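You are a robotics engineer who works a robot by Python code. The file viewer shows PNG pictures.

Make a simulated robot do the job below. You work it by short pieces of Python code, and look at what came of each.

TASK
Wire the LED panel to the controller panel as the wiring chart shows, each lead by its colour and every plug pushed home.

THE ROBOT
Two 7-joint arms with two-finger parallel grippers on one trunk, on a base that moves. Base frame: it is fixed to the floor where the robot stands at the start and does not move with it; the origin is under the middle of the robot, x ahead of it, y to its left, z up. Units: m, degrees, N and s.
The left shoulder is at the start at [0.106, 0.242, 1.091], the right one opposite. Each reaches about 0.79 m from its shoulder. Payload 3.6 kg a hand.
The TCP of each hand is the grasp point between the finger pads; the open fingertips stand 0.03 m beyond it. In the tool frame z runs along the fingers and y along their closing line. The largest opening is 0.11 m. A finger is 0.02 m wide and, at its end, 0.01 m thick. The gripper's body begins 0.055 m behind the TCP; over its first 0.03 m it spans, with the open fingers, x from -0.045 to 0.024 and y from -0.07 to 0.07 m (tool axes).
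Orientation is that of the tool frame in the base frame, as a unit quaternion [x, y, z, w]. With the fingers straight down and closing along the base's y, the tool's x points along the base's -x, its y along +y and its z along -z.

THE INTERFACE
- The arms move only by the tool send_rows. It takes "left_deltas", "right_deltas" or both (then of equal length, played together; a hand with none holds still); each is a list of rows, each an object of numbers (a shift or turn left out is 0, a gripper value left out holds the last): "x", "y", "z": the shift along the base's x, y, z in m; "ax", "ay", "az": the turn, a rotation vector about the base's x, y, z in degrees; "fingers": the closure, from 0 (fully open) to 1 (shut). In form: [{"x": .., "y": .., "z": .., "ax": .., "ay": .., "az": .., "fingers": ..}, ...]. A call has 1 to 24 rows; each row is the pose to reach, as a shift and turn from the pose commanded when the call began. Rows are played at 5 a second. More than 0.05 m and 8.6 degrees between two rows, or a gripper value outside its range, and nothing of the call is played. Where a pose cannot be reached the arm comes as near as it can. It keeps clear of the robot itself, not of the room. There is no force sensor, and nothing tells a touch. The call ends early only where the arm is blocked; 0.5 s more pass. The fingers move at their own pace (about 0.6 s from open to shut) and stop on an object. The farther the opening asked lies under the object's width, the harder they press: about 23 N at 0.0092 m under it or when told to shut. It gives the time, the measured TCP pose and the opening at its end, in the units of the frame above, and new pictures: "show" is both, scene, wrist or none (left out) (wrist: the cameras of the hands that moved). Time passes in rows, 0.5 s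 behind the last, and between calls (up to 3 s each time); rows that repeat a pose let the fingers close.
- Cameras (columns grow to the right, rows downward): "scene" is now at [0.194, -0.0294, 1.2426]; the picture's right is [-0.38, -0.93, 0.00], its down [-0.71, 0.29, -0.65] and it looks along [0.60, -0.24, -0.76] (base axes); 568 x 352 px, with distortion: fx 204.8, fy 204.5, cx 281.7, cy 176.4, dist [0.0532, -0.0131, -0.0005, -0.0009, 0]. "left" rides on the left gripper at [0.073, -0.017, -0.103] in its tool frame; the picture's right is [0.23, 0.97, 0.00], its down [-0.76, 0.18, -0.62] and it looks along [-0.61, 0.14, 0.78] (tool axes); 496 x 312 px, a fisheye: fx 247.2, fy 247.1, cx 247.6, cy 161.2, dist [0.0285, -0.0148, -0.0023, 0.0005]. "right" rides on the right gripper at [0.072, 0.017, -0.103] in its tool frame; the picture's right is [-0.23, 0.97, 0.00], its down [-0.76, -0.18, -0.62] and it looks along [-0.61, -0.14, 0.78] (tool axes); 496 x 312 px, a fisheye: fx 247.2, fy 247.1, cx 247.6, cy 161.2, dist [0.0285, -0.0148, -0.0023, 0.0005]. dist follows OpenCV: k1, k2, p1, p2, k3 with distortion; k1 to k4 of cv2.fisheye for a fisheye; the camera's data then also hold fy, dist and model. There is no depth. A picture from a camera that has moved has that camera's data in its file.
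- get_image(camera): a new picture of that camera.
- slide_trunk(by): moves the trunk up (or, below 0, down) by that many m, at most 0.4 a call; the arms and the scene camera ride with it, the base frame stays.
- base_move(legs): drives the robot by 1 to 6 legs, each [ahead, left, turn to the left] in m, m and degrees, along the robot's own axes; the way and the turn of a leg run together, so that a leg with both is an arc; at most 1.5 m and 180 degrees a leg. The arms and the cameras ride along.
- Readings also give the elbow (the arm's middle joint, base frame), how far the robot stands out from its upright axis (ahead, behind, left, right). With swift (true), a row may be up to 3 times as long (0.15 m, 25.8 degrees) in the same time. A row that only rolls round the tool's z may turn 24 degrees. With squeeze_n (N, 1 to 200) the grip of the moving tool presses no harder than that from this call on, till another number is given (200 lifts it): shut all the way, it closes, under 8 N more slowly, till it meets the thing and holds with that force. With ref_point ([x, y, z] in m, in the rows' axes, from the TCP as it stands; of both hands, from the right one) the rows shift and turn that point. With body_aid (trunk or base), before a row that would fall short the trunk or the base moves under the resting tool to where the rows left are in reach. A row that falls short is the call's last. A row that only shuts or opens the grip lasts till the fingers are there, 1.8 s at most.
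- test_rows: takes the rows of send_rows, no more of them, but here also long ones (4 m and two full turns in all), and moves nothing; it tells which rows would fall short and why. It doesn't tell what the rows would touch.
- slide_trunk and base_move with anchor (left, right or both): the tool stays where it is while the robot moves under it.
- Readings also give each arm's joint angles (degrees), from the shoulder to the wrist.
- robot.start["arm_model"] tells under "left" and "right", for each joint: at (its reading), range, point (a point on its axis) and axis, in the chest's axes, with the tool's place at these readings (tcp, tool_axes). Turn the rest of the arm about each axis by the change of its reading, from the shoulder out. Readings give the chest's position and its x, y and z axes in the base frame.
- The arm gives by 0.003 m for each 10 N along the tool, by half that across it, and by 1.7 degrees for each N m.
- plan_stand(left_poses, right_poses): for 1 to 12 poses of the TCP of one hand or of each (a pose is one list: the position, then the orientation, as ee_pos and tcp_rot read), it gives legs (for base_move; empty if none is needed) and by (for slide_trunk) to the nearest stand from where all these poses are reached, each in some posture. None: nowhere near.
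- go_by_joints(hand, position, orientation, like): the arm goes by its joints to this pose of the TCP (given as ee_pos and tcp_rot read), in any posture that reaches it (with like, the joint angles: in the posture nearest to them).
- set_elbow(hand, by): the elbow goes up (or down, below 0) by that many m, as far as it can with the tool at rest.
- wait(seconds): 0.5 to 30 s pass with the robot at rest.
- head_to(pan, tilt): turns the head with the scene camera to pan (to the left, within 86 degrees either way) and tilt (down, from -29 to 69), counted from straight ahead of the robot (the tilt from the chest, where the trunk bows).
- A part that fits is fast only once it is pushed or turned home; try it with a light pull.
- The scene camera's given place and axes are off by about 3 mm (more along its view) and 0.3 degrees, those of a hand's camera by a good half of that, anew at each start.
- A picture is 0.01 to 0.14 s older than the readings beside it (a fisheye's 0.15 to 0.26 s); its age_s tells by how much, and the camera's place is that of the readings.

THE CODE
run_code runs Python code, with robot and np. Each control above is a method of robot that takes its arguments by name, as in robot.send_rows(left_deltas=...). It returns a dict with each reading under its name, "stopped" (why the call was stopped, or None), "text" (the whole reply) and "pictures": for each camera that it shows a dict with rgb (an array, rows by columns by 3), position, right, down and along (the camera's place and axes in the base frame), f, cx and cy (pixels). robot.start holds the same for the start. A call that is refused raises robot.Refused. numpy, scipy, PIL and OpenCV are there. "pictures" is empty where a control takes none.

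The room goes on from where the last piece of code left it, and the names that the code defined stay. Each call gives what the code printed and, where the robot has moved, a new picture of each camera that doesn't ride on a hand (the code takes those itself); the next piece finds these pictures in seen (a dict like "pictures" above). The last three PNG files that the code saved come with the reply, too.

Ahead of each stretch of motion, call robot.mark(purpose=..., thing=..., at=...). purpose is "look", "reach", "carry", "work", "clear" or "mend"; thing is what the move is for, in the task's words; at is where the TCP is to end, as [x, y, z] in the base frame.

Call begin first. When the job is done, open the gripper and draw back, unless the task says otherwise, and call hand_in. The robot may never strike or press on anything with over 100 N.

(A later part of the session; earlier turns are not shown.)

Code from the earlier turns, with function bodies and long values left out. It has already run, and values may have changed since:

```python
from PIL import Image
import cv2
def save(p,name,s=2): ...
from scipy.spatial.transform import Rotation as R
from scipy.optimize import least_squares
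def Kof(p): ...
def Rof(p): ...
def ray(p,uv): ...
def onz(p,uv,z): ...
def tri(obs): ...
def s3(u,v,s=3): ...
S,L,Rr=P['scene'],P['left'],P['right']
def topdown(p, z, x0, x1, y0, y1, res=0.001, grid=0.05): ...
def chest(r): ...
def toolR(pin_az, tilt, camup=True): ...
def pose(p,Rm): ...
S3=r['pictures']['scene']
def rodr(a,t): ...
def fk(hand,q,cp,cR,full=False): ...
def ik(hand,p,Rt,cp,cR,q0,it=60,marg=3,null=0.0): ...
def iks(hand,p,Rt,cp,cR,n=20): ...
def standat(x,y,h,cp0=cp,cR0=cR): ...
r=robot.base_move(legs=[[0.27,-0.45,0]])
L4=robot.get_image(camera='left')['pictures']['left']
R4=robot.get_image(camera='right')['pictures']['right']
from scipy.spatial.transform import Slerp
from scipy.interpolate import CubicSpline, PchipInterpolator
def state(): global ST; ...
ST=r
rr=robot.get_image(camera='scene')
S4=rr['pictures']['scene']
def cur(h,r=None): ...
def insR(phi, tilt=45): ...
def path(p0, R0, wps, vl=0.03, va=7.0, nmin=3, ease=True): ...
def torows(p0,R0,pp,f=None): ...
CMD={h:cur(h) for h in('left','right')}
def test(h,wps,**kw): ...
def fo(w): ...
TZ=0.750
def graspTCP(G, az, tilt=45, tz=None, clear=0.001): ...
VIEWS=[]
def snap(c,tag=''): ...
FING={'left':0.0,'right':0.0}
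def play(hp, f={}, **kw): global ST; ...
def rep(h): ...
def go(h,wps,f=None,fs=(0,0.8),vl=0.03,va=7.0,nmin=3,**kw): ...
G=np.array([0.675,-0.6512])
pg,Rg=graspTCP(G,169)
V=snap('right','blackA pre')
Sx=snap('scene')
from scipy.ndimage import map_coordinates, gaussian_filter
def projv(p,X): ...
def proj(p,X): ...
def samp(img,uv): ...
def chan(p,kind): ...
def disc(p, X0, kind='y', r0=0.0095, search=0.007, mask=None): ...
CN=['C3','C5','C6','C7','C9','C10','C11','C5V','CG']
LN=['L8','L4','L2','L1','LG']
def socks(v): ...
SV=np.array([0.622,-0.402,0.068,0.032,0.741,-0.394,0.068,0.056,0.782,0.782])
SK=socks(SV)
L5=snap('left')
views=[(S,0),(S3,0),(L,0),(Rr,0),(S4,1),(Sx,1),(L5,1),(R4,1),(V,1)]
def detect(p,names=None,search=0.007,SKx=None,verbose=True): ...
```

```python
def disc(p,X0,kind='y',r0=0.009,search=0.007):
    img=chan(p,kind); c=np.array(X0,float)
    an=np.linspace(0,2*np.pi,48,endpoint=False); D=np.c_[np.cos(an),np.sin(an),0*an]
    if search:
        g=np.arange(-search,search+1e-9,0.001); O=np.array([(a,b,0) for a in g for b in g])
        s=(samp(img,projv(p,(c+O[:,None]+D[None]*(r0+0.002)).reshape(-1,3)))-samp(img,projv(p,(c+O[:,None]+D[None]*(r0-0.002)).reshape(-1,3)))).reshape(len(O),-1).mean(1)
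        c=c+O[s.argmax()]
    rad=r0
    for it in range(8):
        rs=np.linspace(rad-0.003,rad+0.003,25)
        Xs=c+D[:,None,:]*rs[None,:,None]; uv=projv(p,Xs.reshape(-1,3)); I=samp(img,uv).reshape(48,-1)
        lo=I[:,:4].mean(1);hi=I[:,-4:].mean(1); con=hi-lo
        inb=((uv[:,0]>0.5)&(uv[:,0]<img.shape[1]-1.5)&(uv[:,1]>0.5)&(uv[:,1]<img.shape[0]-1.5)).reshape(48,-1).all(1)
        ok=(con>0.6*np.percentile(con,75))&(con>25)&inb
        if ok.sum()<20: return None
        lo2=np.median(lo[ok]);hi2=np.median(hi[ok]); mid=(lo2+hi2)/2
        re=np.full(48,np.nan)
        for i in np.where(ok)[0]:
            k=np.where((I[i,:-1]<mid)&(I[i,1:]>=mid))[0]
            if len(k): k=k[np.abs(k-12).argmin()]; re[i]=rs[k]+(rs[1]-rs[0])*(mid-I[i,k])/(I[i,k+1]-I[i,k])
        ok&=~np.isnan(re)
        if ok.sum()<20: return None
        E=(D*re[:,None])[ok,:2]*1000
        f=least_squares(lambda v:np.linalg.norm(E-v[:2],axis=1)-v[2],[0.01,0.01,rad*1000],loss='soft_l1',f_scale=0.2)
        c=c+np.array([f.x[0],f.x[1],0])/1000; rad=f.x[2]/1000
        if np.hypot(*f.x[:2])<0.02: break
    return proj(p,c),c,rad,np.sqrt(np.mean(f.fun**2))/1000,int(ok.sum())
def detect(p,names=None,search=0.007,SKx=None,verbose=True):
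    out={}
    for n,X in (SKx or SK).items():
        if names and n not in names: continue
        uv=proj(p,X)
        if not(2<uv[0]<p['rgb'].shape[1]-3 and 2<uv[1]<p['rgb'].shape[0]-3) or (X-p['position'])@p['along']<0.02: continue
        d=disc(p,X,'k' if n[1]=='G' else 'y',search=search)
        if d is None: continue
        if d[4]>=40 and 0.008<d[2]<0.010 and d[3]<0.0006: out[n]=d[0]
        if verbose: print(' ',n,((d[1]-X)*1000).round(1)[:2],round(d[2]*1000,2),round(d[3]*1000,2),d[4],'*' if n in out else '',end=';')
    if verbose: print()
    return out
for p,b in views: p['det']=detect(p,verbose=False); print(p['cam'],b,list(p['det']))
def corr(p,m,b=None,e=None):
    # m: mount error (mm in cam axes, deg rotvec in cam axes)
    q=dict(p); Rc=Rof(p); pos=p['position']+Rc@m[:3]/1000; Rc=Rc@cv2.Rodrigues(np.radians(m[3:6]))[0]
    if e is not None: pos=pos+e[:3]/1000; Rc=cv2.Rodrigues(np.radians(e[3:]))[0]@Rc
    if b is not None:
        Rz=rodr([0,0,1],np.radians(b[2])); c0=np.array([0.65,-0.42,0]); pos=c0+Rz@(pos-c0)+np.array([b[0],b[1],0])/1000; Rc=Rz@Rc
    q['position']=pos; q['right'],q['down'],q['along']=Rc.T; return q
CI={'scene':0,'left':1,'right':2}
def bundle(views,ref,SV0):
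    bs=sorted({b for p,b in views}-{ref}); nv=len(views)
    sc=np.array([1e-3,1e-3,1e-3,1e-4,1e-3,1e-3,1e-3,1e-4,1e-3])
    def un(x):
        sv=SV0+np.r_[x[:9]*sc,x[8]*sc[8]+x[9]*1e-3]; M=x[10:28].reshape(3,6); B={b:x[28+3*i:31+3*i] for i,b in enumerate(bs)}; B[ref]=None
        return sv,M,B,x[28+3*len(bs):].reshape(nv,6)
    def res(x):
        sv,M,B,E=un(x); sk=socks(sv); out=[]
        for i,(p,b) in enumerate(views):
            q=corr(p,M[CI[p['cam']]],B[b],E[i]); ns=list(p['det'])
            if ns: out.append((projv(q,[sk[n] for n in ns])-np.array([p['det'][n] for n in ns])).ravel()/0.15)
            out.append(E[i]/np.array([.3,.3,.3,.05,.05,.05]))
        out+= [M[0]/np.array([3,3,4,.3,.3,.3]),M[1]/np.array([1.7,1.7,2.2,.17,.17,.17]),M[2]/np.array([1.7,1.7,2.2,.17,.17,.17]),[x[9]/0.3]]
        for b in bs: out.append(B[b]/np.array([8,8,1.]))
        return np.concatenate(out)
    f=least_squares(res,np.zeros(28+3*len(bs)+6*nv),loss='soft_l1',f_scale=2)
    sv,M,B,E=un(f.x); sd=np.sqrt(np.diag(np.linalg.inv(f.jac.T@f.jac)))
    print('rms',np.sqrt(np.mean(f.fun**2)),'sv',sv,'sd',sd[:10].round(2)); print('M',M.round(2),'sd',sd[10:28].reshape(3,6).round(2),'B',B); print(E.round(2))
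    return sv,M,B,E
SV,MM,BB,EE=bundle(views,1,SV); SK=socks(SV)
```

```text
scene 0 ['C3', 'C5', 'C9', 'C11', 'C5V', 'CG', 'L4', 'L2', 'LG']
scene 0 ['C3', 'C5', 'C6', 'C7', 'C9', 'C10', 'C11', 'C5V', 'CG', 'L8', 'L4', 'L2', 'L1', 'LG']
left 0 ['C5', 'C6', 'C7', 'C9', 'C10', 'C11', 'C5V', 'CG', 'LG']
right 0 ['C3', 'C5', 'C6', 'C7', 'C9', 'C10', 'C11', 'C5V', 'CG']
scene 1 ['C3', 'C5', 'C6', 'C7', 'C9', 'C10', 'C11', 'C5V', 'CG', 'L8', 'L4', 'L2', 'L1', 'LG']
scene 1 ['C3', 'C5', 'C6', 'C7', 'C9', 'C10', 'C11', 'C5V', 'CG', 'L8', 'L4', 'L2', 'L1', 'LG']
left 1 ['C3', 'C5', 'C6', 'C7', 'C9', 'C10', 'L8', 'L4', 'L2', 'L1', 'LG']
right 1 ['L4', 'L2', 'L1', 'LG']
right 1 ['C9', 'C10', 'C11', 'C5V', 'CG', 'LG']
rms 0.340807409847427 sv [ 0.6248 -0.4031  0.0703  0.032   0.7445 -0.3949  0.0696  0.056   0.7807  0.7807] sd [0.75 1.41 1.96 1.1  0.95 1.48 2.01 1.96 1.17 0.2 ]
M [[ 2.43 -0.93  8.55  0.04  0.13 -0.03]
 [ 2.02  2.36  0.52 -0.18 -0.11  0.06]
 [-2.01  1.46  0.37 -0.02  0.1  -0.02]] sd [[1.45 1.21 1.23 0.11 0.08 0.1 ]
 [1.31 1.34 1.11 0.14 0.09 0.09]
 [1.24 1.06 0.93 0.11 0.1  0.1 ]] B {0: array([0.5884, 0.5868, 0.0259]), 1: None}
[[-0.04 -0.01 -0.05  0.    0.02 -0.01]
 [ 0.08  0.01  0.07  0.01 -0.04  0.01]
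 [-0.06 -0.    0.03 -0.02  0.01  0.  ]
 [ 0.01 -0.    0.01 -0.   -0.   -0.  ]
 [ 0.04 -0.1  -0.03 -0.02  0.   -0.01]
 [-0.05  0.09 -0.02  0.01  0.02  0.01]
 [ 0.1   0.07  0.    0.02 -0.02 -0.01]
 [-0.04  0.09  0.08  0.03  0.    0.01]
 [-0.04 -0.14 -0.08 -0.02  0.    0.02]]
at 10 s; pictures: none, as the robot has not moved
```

```python
def C(p): return corr(p,MM[CI[p['cam']]])
def zoom(p,c,half=(45,45),s=10,pts=(),name=None,gamma=1.0):
    u0=int(round(c[0]-half[0]));v0=int(round(c[1]-half[1])); W=2*half[0];H=2*half[1]
    M=np.array([[s,0,-(u0-0.5)*s-0.5],[0,s,-(v0-0.5)*s-0.5]],float)
    im=cv2.warpAffine(p['rgb'],M,(W*s,H*s),flags=cv2.INTER_CUBIC)
    if gamma!=1: im=(255*(im/255.)**gamma).astype('u1')
    for u in range((u0//10+1)*10,u0+W,10):
        x=int((u-u0+.5)*s); cv2.line(im,(x,0),(x,8),(255,0,0),1); cv2.putText(im,str(u),(x-12,20),0,0.4,(255,0,0),1)
    for v in range((v0//10+1)*10,v0+H,10):
        y=int((v-v0+.5)*s); cv2.line(im,(0,y),(8,y),(255,0,0),1); cv2.putText(im,str(v),(10,y+4),0,0.4,(255,0,0),1)
    for uv in pts:
        x,y=M@[uv[0],uv[1],1]; cv2.circle(im,(int(round(x*4)),int(round(y*4))),8,(255,0,255),-1,cv2.LINE_AA,2)
    if name: Image.fromarray(im).save(name)
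    return im
def tp(p,h=None): return cur(h or p['cam'],p['st'])
pt,Rt=tp(V); w=V['st']['right_opening']/2
cor=[pt+Rt@np.array([x,y,z]) for x in(-.01,.01) for y in(-w,w,-w-.01,w+.01) for z in (0.03,)]+[pt+Rt@np.array([.01,y,0]) for y in(-w,w)]
zoom(V,(255,140),(65,50),10,projv(C(V),cor),'a.png',0.7)
print('cam in tool',Rt.T@(V['position']-pt),Rt.T@Rof(V))
```

```text
cam in tool [ 0.0722  0.0186 -0.1041] [[-0.2297 -0.7611 -0.6066]
 [ 0.9733 -0.1799 -0.1428]
 [-0.0004 -0.6231  0.7821]]
at 10 s; pictures: a.png
```

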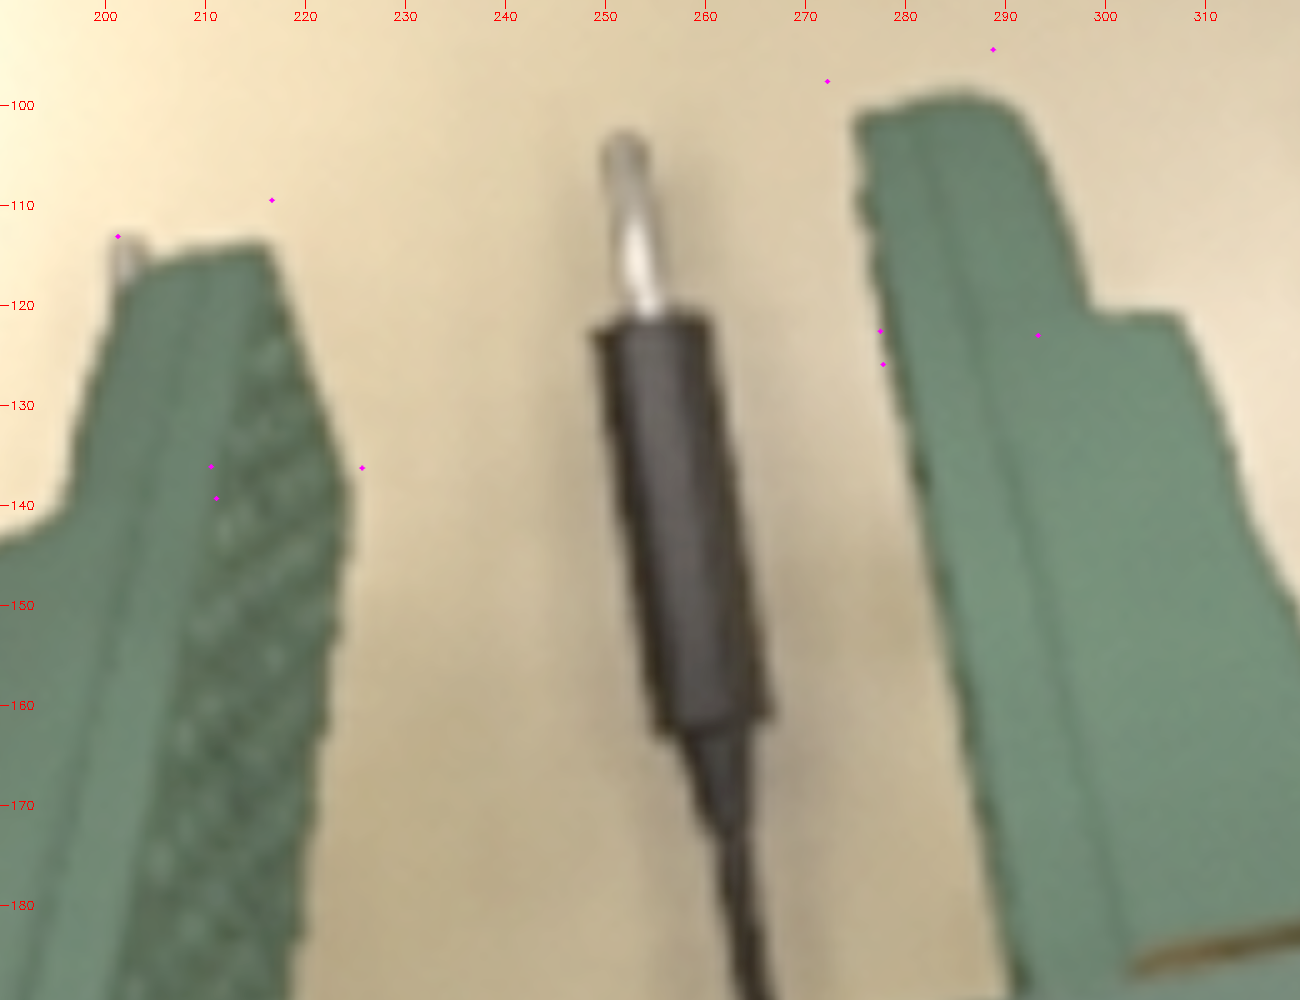

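```python
Vc=C(V)
pts=onz(Vc,[(251.8,102.7),(254.4,121.6),(260.7,162.3),(262.8,173),(251.5,142.5),(263.5,140.6)],0.7555)
print(pts, np.linalg.norm(np.diff(pts,axis=0),axis=1))
d=pts[0]-pts[2]; print(np.degrees(np.arctan2(d[1],d[0])))
a=zoom(R4,proj(C(R4),pts[2]),(25,25),16,projv(C(R4),pts[:4]))
b=zoom(L5,proj(C(L5),pts[2]),(25,25),16,projv(C(L5),pts[:4]))
c=zoom(S4,proj(C(S4),pts[2]),(25,25),16,projv(C(S4),pts[:4]))
Image.fromarray(np.hstack([a,b,c])).save('a.png')
for p in (Rr,):
    pt_,Rt_=cur('right',robot.start); print(Rt_.T@(p['position']-pt_))
```

```text
[[ 0.6407 -0.6443  0.7555]
 [ 0.6569 -0.6481  0.7555]
 [ 0.6899 -0.6552  0.7555]
 [ 0.6984 -0.6567  0.7555]
 [ 0.6722 -0.6564  0.7555]
 [ 0.6744 -0.6469  0.7555]] [0.0166 0.0338 0.0087 0.0262 0.0098]
167.42719480419157
[ 0.0732  0.0178 -0.1033]
at 10 s; pictures: none, as the robot has not moved
```

View /workdir/runs/start0/a.png

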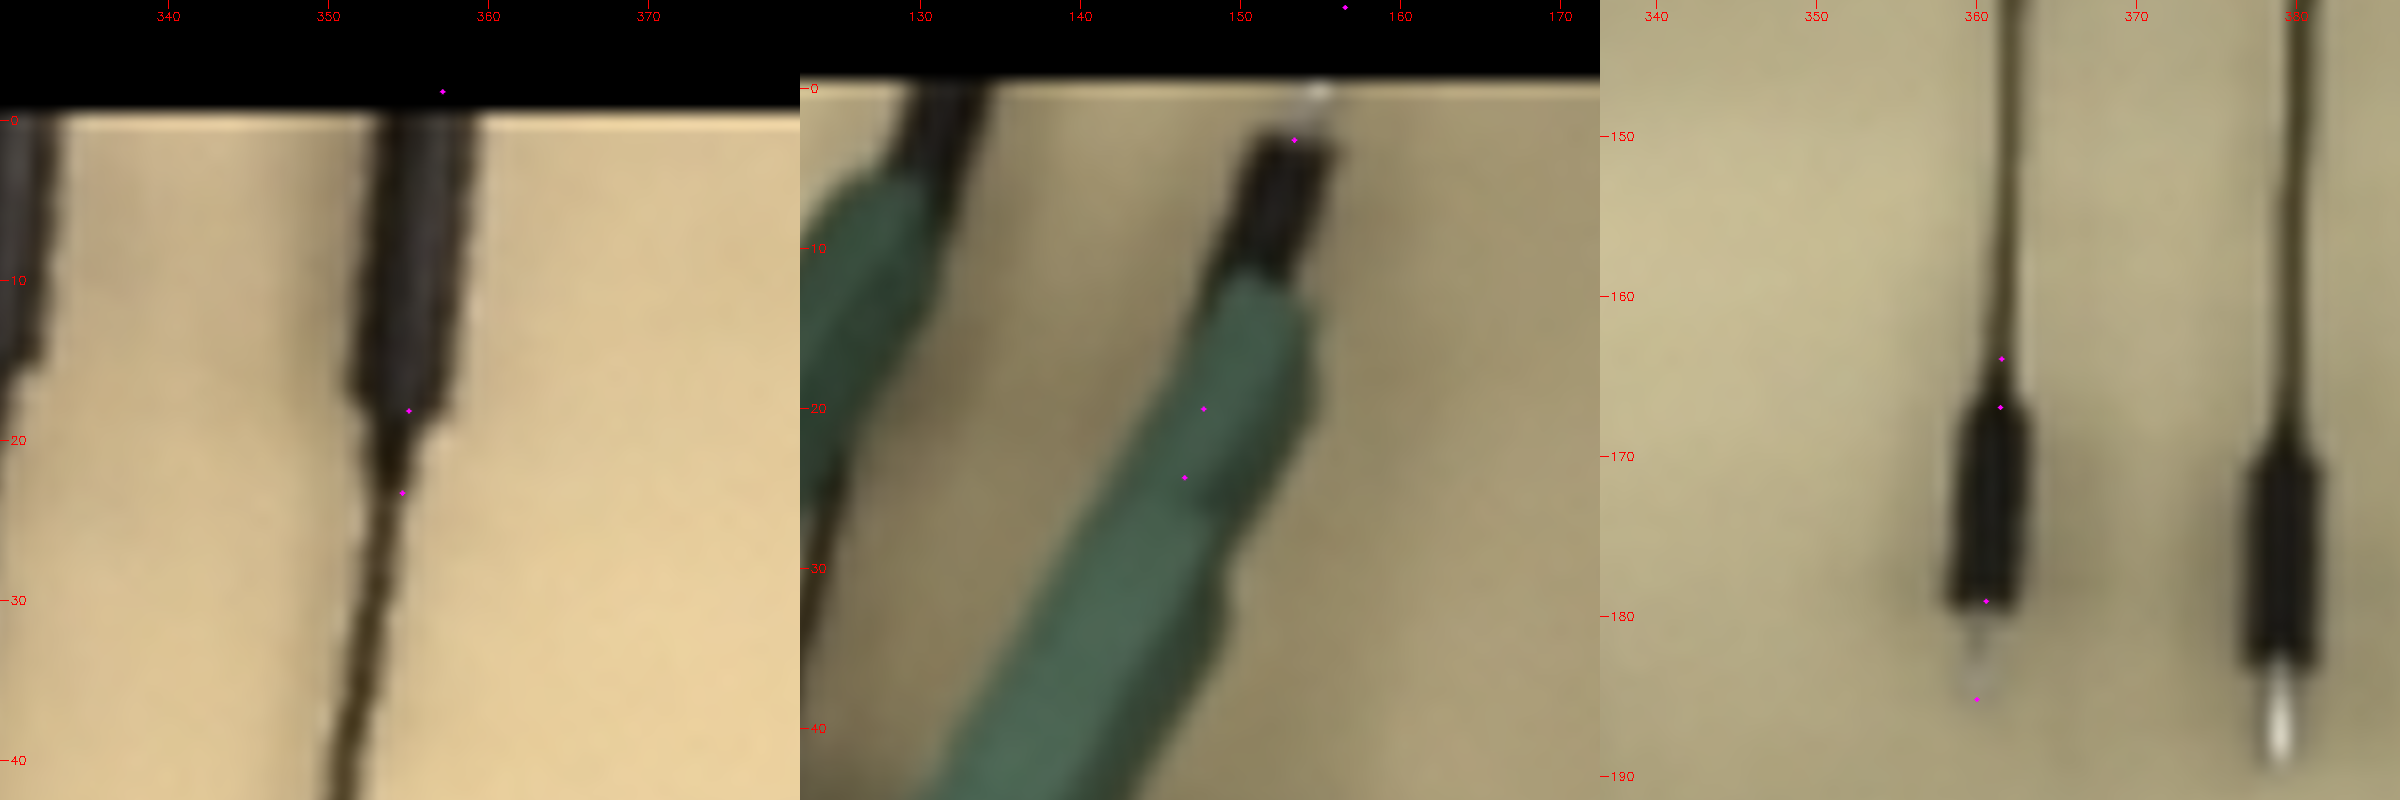

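```python
MSAMP={'left':[],'right':[]}
for p,st in((L,robot.start),(Rr,robot.start)):
    pt_,Rt_=cur(p['cam'],st); MSAMP[p['cam']].append((Rt_.T@(p['position']-pt_),Rt_.T@Rof(p)))
for p in (V,L5):
    pt_,Rt_=tp(p); MSAMP[p['cam']].append((Rt_.T@(p['position']-pt_),Rt_.T@Rof(p)))
Fm=np.diag([1,-1,1.]); Fc=np.diag([-1,1,1.])
def mount(h):
    o='left' if h=='right' else 'right'
    ts=[t for t,_ in MSAMP[h]]+[Fm@t for t,_ in MSAMP[o]]; Rs=[r for _,r in MSAMP[h]]+[Fm@r@Fc for _,r in MSAMP[o]]
    return np.mean(ts,0),R.from_matrix(Rs).mean().as_matrix()
print(MSAMP); print(mount('right'))
def tcam(p):
    t,Rm=mount(p['cam']); Rt=Rof(p)@Rm.T; return p['position']-Rt@t,Rt
def snap(c,tag=''):
    p=robot.get_image(camera=c)['pictures'][c]
    p=dict(p); p['cam']=c; p['tag']=tag; p['st']={k:v for k,v in ST.items() if k not in('pictures','text')}; VIEWS.append(p)
    if c!='scene':
        pt_,Rt_=tp(p); t=Rt_.T@(p['position']-pt_)
        if np.linalg.norm(t-mount(c)[0])<0.003: MSAMP[c].append((t,Rt_.T@Rof(p)))
        a,b=tcam(p); p['off']=a-CMD[c][0]
        print(c,'cam-tcp',a,'minus cmd mm',(p['off']*1000).round(1),np.degrees(R.from_matrix(b@CMD[c][1].T).as_rotvec()).round(2))
    return p
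print((tcam(V)[0]-CMD['right'][0])*1000)
hdir=(pts[0]-pts[2])/np.linalg.norm(pts[0]-pts[2])
G=pts[1]-hdir*0.022; pg,Rg=graspTCP(G,167.6,tz=0.750,clear=0.0005); print(G,pg)
pp=path(*CMD['right'],[(pg,Rg)],vl=0.015)
n=len(pp); play({'right':pp+[pp[-1]]*2},{'right':[FING['right']]*(n+1)+[1.0]})
V2=snap('right','blackA grip'); zoom(V2,(255,125),(65,55),9,(),'a.png',0.7); print()
```

```text
{'left': [(array([ 0.0726, -0.0178, -0.104 ]), array([[ 0.2292, -0.7615, -0.6062],
       [ 0.9734,  0.1789,  0.1433],
       [-0.0007, -0.6229,  0.7823]])), (array([ 0.075 , -0.0169, -0.1033]), array([[ 0.2278, -0.7617, -0.6066],
       [ 0.9737,  0.1782,  0.1418],
       [ 0.0001, -0.6229,  0.7823]]))], 'right': [(array([ 0.0732,  0.0178, -0.1033]), array([[-0.229 , -0.7615, -0.6064],
       [ 0.9734, -0.1799, -0.1417],
       [-0.0012, -0.6227,  0.7825]])), (array([ 0.0722,  0.0186, -0.1041]), array([[-0.2297, -0.7611, -0.6066],
       [ 0.9733, -0.1799, -0.1428],
       [-0.0004, -0.6231,  0.7821]]))]}
(array([ 0.0732,  0.0178, -0.1037]), array([[-0.2289, -0.7615, -0.6064],
       [ 0.9734, -0.1793, -0.1424],
       [-0.0003, -0.6229,  0.7823]]))
[0.3346 0.9198 0.467 ]
[ 0.6783 -0.6529  0.7555] [ 0.6921 -0.6559  0.7788]
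right t 12.7 pos [ 0.6931 -0.6547  0.7787] err mm [ 1.   1.2 -0.1] rot err [-0.01 -0.07  0.1 ] open 0.009 q [85.7, 39.9, -95.4, 85.9, 155.2, -118.0, 97.1] elbow [0.6229, -0.8715, 1.0084] chest [0.3577, -0.4542, 1.0969]
right cam-tcp [ 0.6928 -0.6556  0.7789] minus cmd mm [0.6 0.3 0.1] [ 0.13 -0.16  0.15]
at 13 s; pictures: scene, a.png
```

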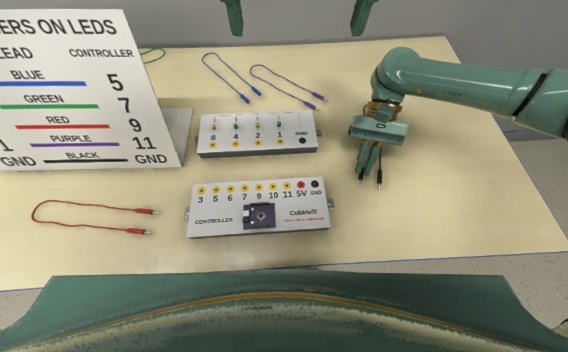

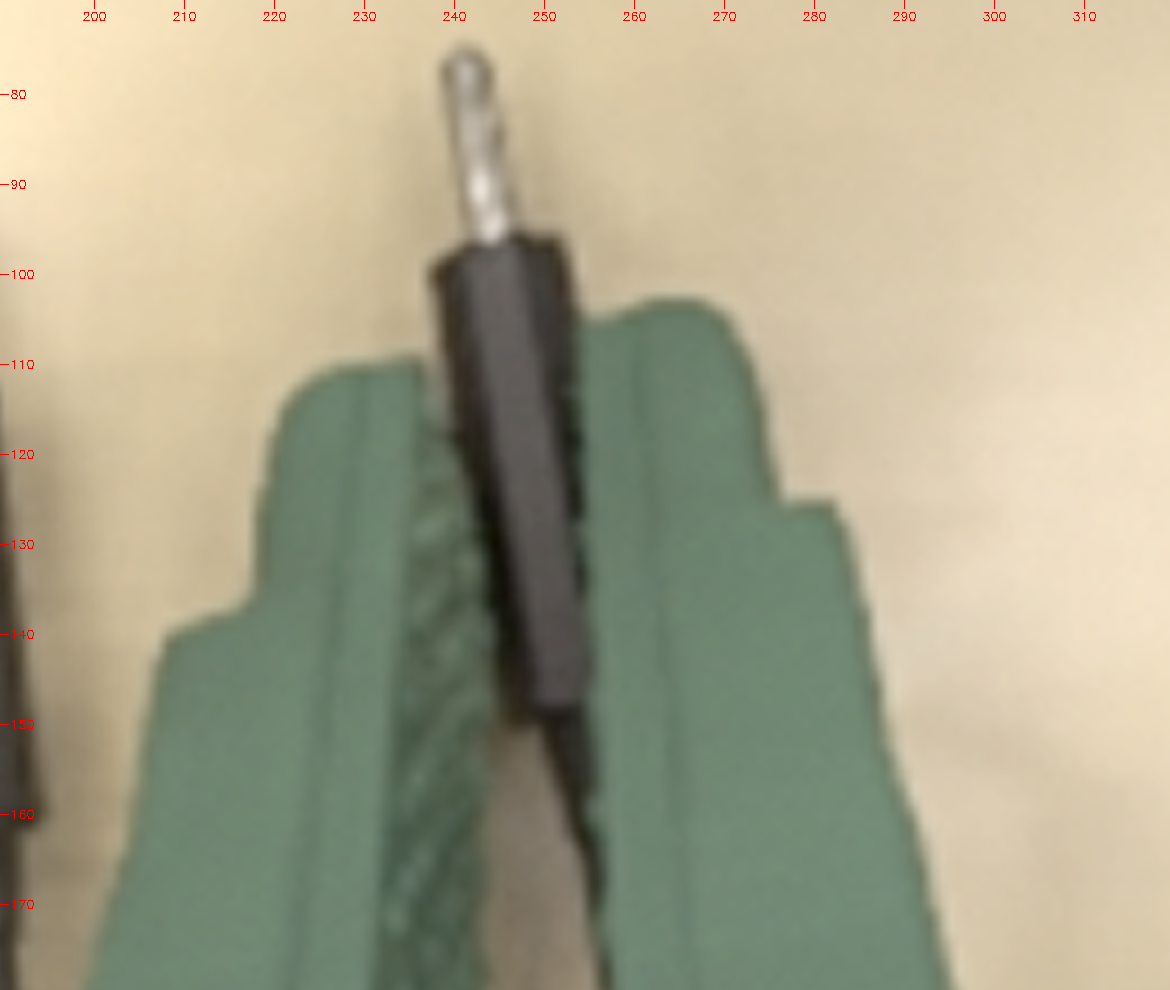

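```python
V2c=C(V2); q=onz(V2c,[(241.2,74.5),(244.5,97.5),(251.5,149)],0.7552); print(q,np.linalg.norm(np.diff(q,axis=0),axis=1))
pt_,Rt_=tcam(V2); qt=(q-pt_)@Rt_; print(qt)
TIP=qt[0]; print('dir',(qt[0]-qt[2])/np.linalg.norm(qt[0]-qt[2]))
Ri=insR(-135); hov=SK['LG']+[0,0,0.014]-Ri@TIP; print(hov)
p0,R0=CMD['right']
sl=Slerp([0,1],R.from_matrix([R0,Ri]))
wps=[(p0+[0,0,0.03],R0),(np.array([0.705,-0.63,0.865]),sl(0.3).as_matrix()),(hov+[-0.005,-0.02,0.035],sl(0.85).as_matrix()),(hov,Ri)]
test('right',wps)
```

```text
[[ 0.64   -0.6449  0.7552]
 [ 0.6563 -0.6489  0.7552]
 [ 0.6892 -0.6573  0.7552]] [0.0168 0.034 ]
[[ 0.0214 -0.0008  0.0548]
 [ 0.0095 -0.0012  0.043 ]
 [-0.0145 -0.0024  0.019 ]]
dir [0.7082 0.0321 0.7053]
[ 0.735  -0.5227  0.8486]
18 rows: every row is in reach
at 13 s; pictures: scene
```

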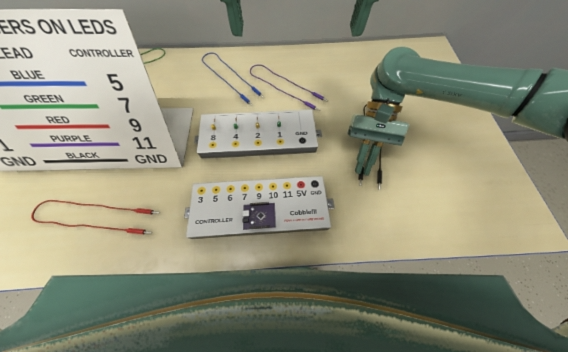

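```python
robot.mark(purpose="carry",thing="black lead's first plug to the LED panel's GND",at=[float(v) for v in hov])
go('right',wps)
V3=snap('right','LG hover'); save(V3,'b.png',3); Lx=snap('left'); Sx=snap('scene'); save(Sx,'c.png',3)
V3['det']=detect(C(V3),search=0.003)
zoom(V3,(250,100),(65,65),8,projv(C(V3),[SK['LG'],tcam(V3)[0]+tcam(V3)[1]@TIP]),'a.png',0.7); print()
```

```text
right t 16.9 pos [ 0.7354 -0.5204  0.8493] err mm [0.4 2.3 0.7] rot err [0.08 0.07 0.24] open 0.009 q [64.6, 44.9, -71.2, 133.0, 56.6, -75.8, 61.5] elbow [0.5711, -0.8956, 0.9435] chest [0.3589, -0.4548, 1.095]
right cam-tcp [ 0.7358 -0.5199  0.8489] minus cmd mm [0.7 2.9 0.3] [-0.03  0.04  0.18]
left cam-tcp [ 0.6827 -0.4696  1.1111] minus cmd mm [-1.5  0.5 -0.2] [-0.02  0.01 -0.01]
  C3 [0.3 7.6] 8.96 0.37 44 *;  C5 [0.3 7. ] 8.88 0.27 42 *;  C6 [0.4 6.5] 8.91 0.12 44 *;  C7 [0.3 6.3] 9.05 0.11 43 *;  C9 [0.5 5.7] 9.02 0.05 48 *;  C10 [0.5 5.2] 9.1 0.03 33 ;  L8 [2.3 6.7] 9.22 0.5 47 *;  L4 [2.6 6.1] 8.83 0.27 40 *;  L2 [2.8 5.4] 8.87 0.17 43 *;  L1 [3.3 4.3] 8.98 0.22 48 *;  LG [3.5 3.6] 9.11 0.16 48 *;
at 17 s; pictures: scene, b.png, c.png, a.png
```

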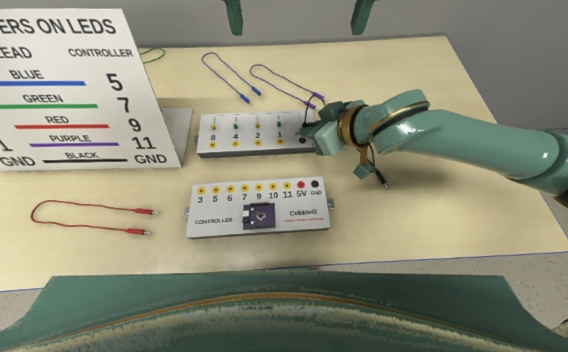

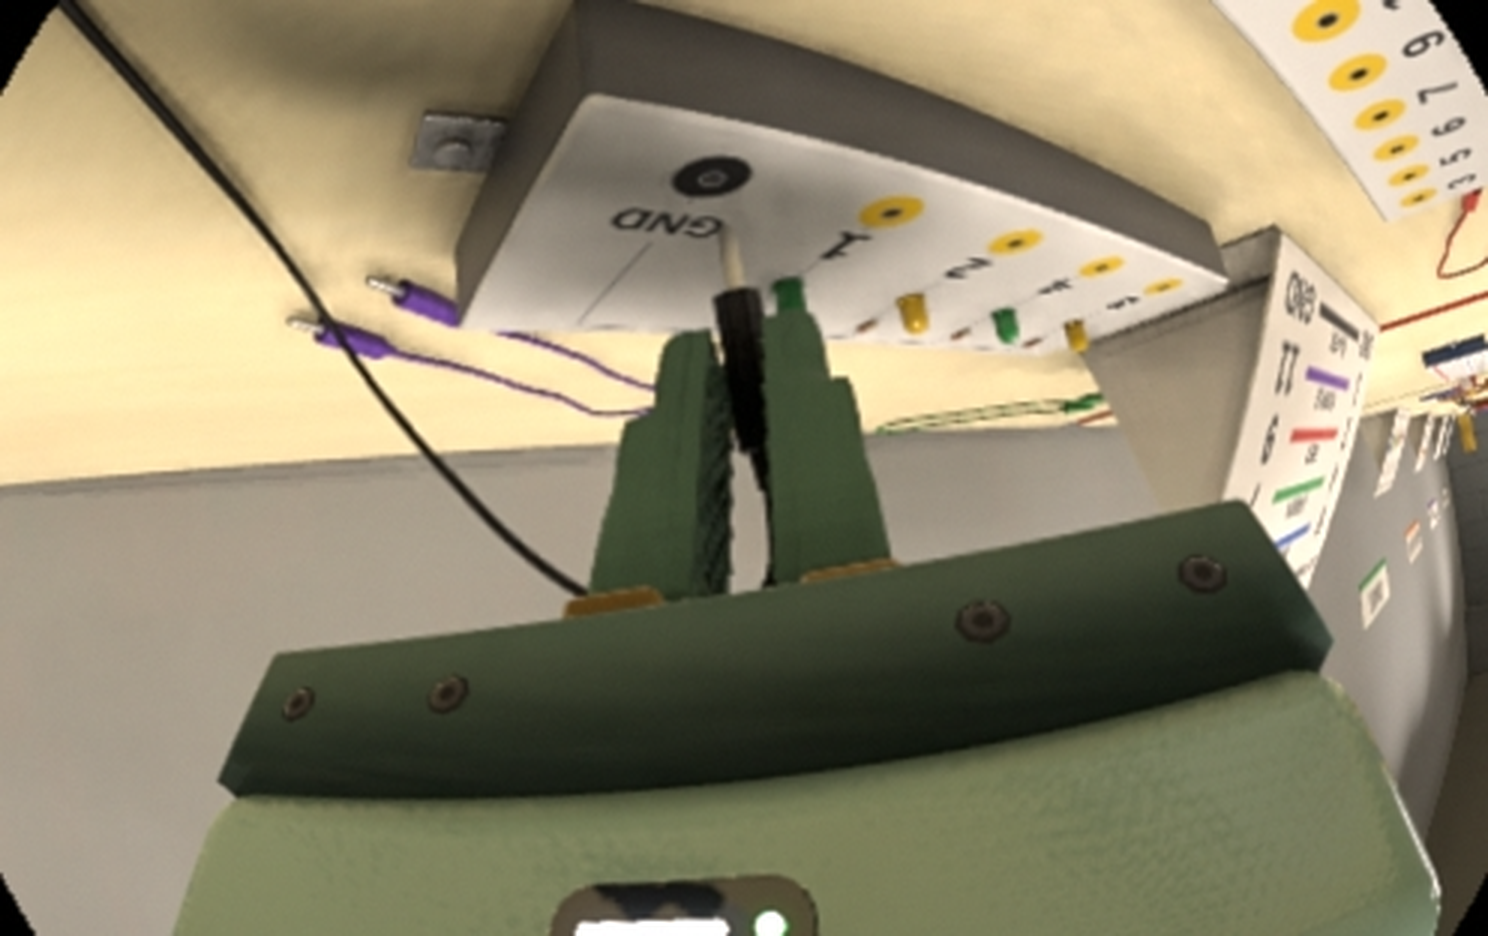

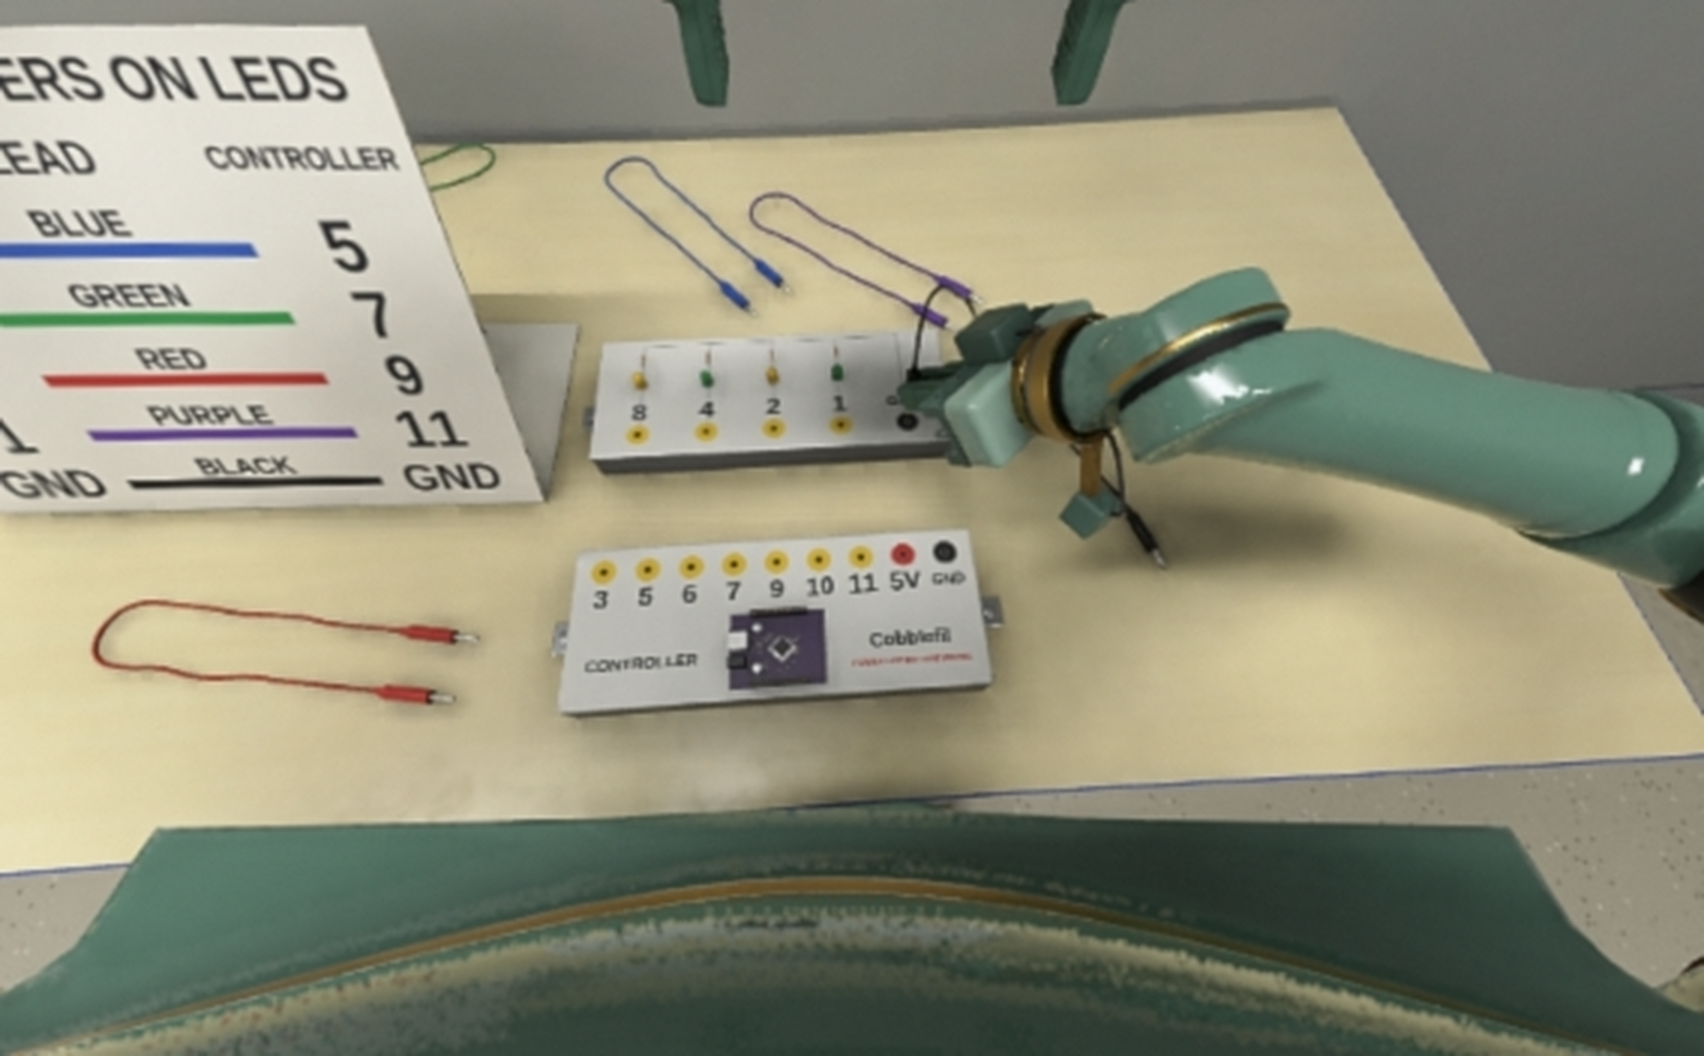

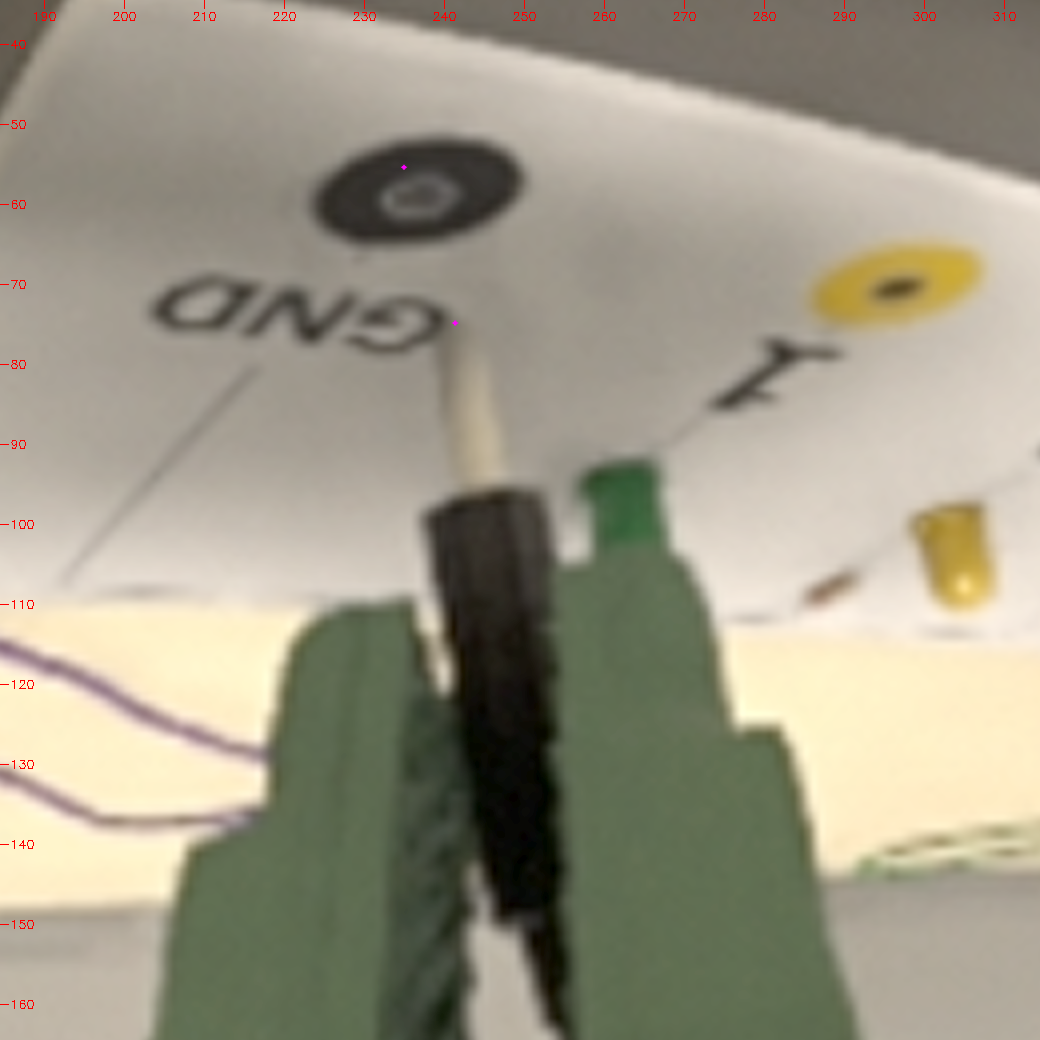

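```python
V4=snap('right','LG hover'); print(V3['position'],V4['position'],V3['age_s'],V4['age_s'])
V4['det']=detect(C(V4),search=0.008)
Sx=snap('scene'); Lx=snap('left'); Sx['det']=detect(C(Sx),search=0.002,verbose=False); Lx['det']=detect(C(Lx),search=0.002,verbose=False)
V2['det']=detect(C(V2),search=0.003)
views+= [(V4,1),(V2,1),(Sx,1),(Lx,1)]
SV,MM,BB,EE=bundle(views,1,SV); SK=socks(SV)
save(Lx,'a.png',3)
```

```text
right cam-tcp [ 0.7358 -0.5198  0.8491] minus cmd mm [0.7 2.9 0.5] [-0.02  0.04  0.18]
[ 0.6352 -0.5962  0.8704] [ 0.6352 -0.5962  0.8704] 0.197 0.197
  C3 [0.4 7.6] 8.98 0.38 44 *;  C5 [0.3 7. ] 8.89 0.28 44 *;  C6 [0.4 6.5] 8.96 0.13 44 *;  C7 [0.4 6.3] 9.06 0.12 42 *;  C9 [0.5 5.7] 9.03 0.05 48 *;  C10 [0.5 5.2] 9.1 0.02 33 ;  L8 [2.3 6.7] 9.39 0.53 46 *;  L4 [2.6 6.1] 8.89 0.27 39 ;  L2 [2.8 5.4] 8.98 0.16 44 *;  L1 [3.3 4.3] 8.99 0.22 48 *;  LG [3.5 3.6] 9.11 0.16 48 *;
left cam-tcp [ 0.6828 -0.4697  1.1111] minus cmd mm [-1.4  0.4 -0.2] [-0.03  0.   -0.01]

rms 0.3736945049907759 sv [ 0.6243 -0.4028  0.07    0.032   0.7439 -0.3946  0.07    0.0559  0.7821  0.7822] sd [0.45 1.01 1.46 0.66 0.49 1.07 1.47 1.23 0.61 0.17]
M [[ 1.97 -0.96  7.49  0.05  0.14 -0.01]
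 [ 2.47  2.54 -0.37 -0.2  -0.12  0.07]
 [-2.16  0.26 -1.08 -0.16  0.15  0.04]] sd [[1.1  1.02 0.95 0.1  0.07 0.08]
 [1.12 1.14 0.91 0.14 0.08 0.08]
 [0.91 0.66 0.55 0.08 0.08 0.06]] B {0: array([1.1027, 0.2516, 0.0422]), 1: None}
[[-0.04 -0.05 -0.03 -0.01  0.02 -0.02]
 [ 0.07  0.01  0.05  0.02 -0.04  0.01]
 [-0.09 -0.02  0.04 -0.02  0.01 -0.01]
 [ 0.06  0.06  0.02  0.01 -0.01  0.01]
 [ 0.05 -0.09 -0.03 -0.02  0.   -0.01]
 [-0.04  0.09 -0.03  0.01  0.01  0.01]
 [ 0.06  0.08  0.05  0.02 -0.02 -0.  ]
 [ 0.04  0.13  0.13  0.05 -0.01  0.  ]
 [-0.13 -0.16 -0.09 -0.01  0.02  0.03]
 [-0.01 -0.1  -0.08  0.   -0.   -0.02]
 [-0.    0.   -0.   -0.    0.   -0.  ]
 [-0.03  0.03  0.01  0.01  0.01  0.  ]
 [ 0.05  0.01 -0.04  0.   -0.01 -0.  ]]
at 17 s; pictures: a.png
```

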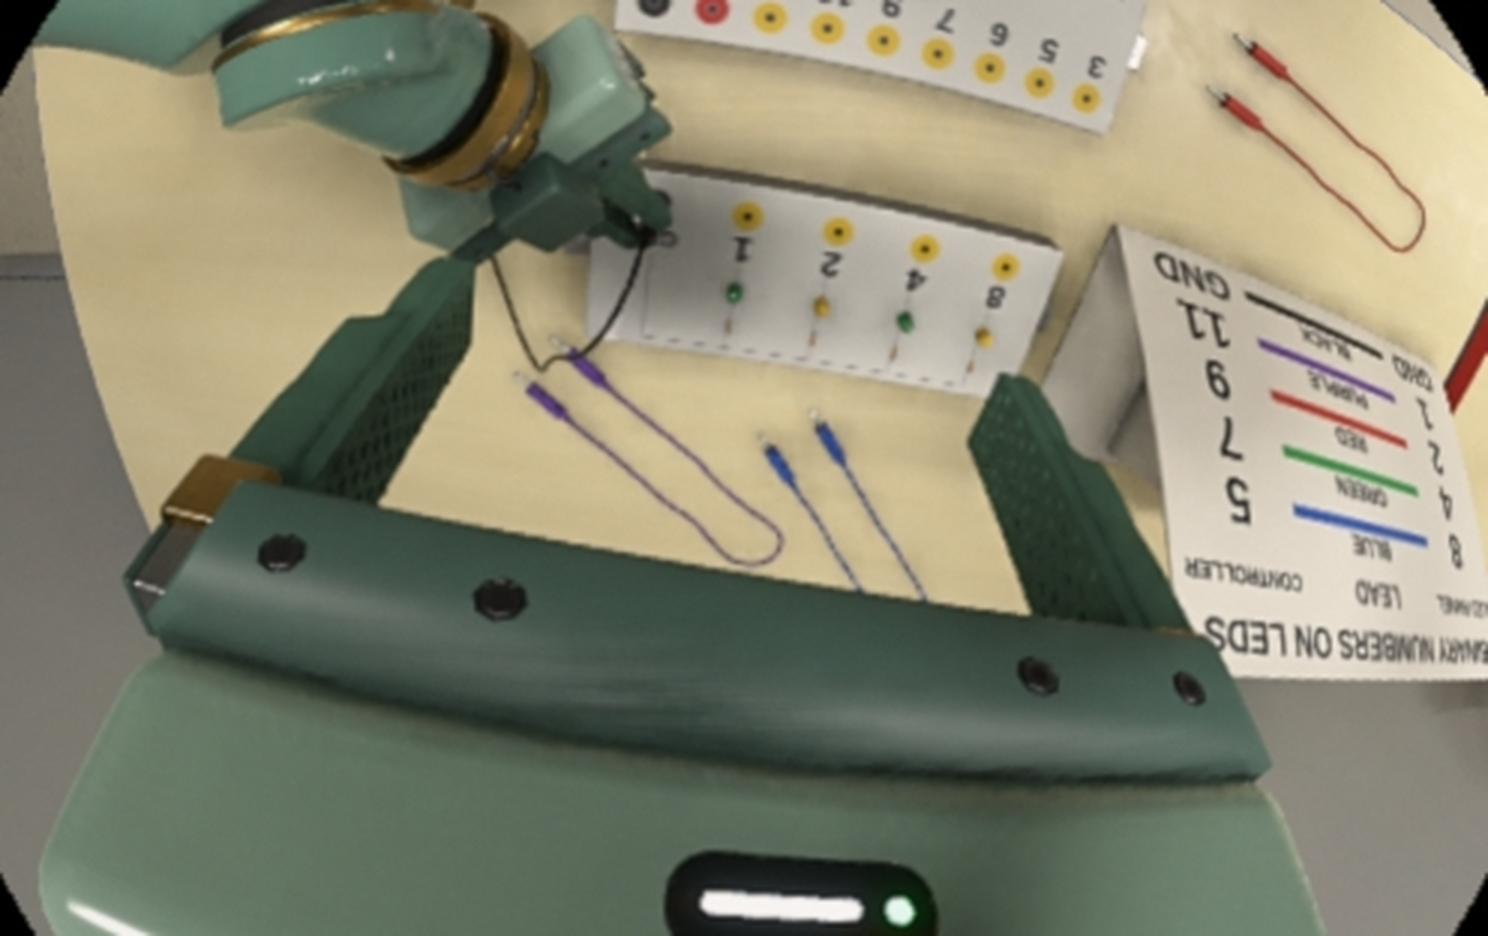

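```python
def CB(p,b): return corr(p,MM[CI[p['cam']]],BB[b])
def plugcent(pc,X,az,kind):
    # centroid of the coloured body around X (3D guess)
    a=pc['rgb'].astype(float); h=np.array([np.cos(np.radians(az)),np.sin(np.radians(az)),0]); n=np.array([-h[1],h[0],0])
    X=np.array(X,float)
    for it in range(4):
        ss=np.linspace(-0.024,0.024,97); tt=np.linspace(-0.011,0.011,45)
        Q=X+ss[:,None,None]*h+tt[None,:,None]*n; uv=projv(pc,Q.reshape(-1,3))
        I=samp(a[...,1],uv).reshape(97,45); bg=np.median(np.r_[I[:,:3].ravel(),I[:,-3:].ravel()]); fg=np.percentile(I,15)
        w=np.clip(((bg-I)/(bg-fg)-0.35)/0.3,0,1)
        X=X+h*(w.sum(1)@ss)/w.sum()+n*(w.sum(0)@tt)/w.sum()
    return proj(pc,X)
for X,az in(((0.572,-0.143,0.755),-96),((0.528,-0.138,0.755),-96)):
    obs=[(CB(p,b),plugcent(CB(p,b),X,az,'r')) for p,b in((S,0),(S3,0),(L,0),(Rr,0),(S4,1),(L5,1))]
    print(tri(obs))
X=(0.673,-0.652,0.755)
obs=[(CB(p,b),plugcent(CB(p,b),X,167,'k')) for p,b in((S3,0),(L,0),(S4,1),(V,1))]; print(tri(obs))
for X,az in(((0.915,-0.34,0.755),-131),((0.945,-0.372,0.755),-131)):
    obs=[(CB(p,b),plugcent(CB(p,b),X,az,'r')) for p,b in((S,0),(S3,0),(R4,1),(S4,1),(L5,1))]
    print(tri(obs))
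for zz in(0.755,0.757):
    q=onz(C(V2),[(241.2,74.5),(244.5,97.5),(251.5,149)],zz); pt_,Rt_=tcam(V2); qt=(q-pt_)@Rt_; print(zz,qt,np.linalg.norm(np.diff(q,axis=0),axis=1))
    a,b=tcam(V4); W=a+qt@b.T; print('world',W,'tip-LG mm',(W[0]-SK['LG'])*1000)
W=np.vstack([W,W[2]+(W[2]-W[1])*9/34])
za=zoom(Lx,proj(C(Lx),W[2]),(22,22),16,projv(C(Lx),W),gamma=.6); zb=zoom(Sx,proj(C(Sx),W[2]),(22,22),16,projv(C(Sx),W),gamma=.6)
Image.fromarray(np.hstack([za,zb])).save('a.png')
```

```text
(array([ 0.5757, -0.1449,  0.7542]), [array([ 0.3, -0.1]), array([-0.5, -0.2]), array([-0.1, -0.3]), array([-0.2,  0.1]), array([0.1, 0.1]), array([0.2, 0.1])])
(array([ 0.5321, -0.1403,  0.7541]), [array([-0.1,  0. ]), array([-0.1, -0.1]), array([-0.1, -0.3]), array([-0.3,  0.1]), array([0., 0.]), array([0.2, 0.1])])
(array([ 0.6754, -0.6521,  0.7539]), [array([-0.2,  0.1]), array([-0.2, -0. ]), array([-0.1, -0.1]), array([-0.1,  0. ])])
(array([ 0.9164, -0.3431,  0.7534]), [array([0.3, 0.3]), array([-0.1,  0.1]), array([0.2, 0.6]), array([-0.1, -0.1]), array([0.1, 0. ])])
(array([ 0.9457, -0.3759,  0.7536]), [array([0.1, 0.2]), array([-0.1, -0. ]), array([0.2, 0.3]), array([0.1, 0. ]), array([ 0., -0.])])
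0.755 [[ 0.0227 -0.0007  0.0562]
 [ 0.0107 -0.0012  0.0443]
 [-0.0137 -0.0024  0.0201]] [0.017  0.0343]
world [[ 0.753  -0.5033  0.7934]
 [ 0.7534 -0.5036  0.8104]
 [ 0.7543 -0.5044  0.8447]] tip-LG mm [ 1.2521  2.819  11.2684]
0.757 [[ 0.0234 -0.0005  0.0541]
 [ 0.0115 -0.001   0.0423]
 [-0.0125 -0.0021  0.0184]] [0.0167 0.0339]
world [[ 0.7514 -0.5046  0.7944]
 [ 0.7518 -0.5049  0.8112]
 [ 0.7527 -0.5057  0.8451]] tip-LG mm [-0.3064  1.5537 12.2914]
at 17 s; pictures: a.png
```

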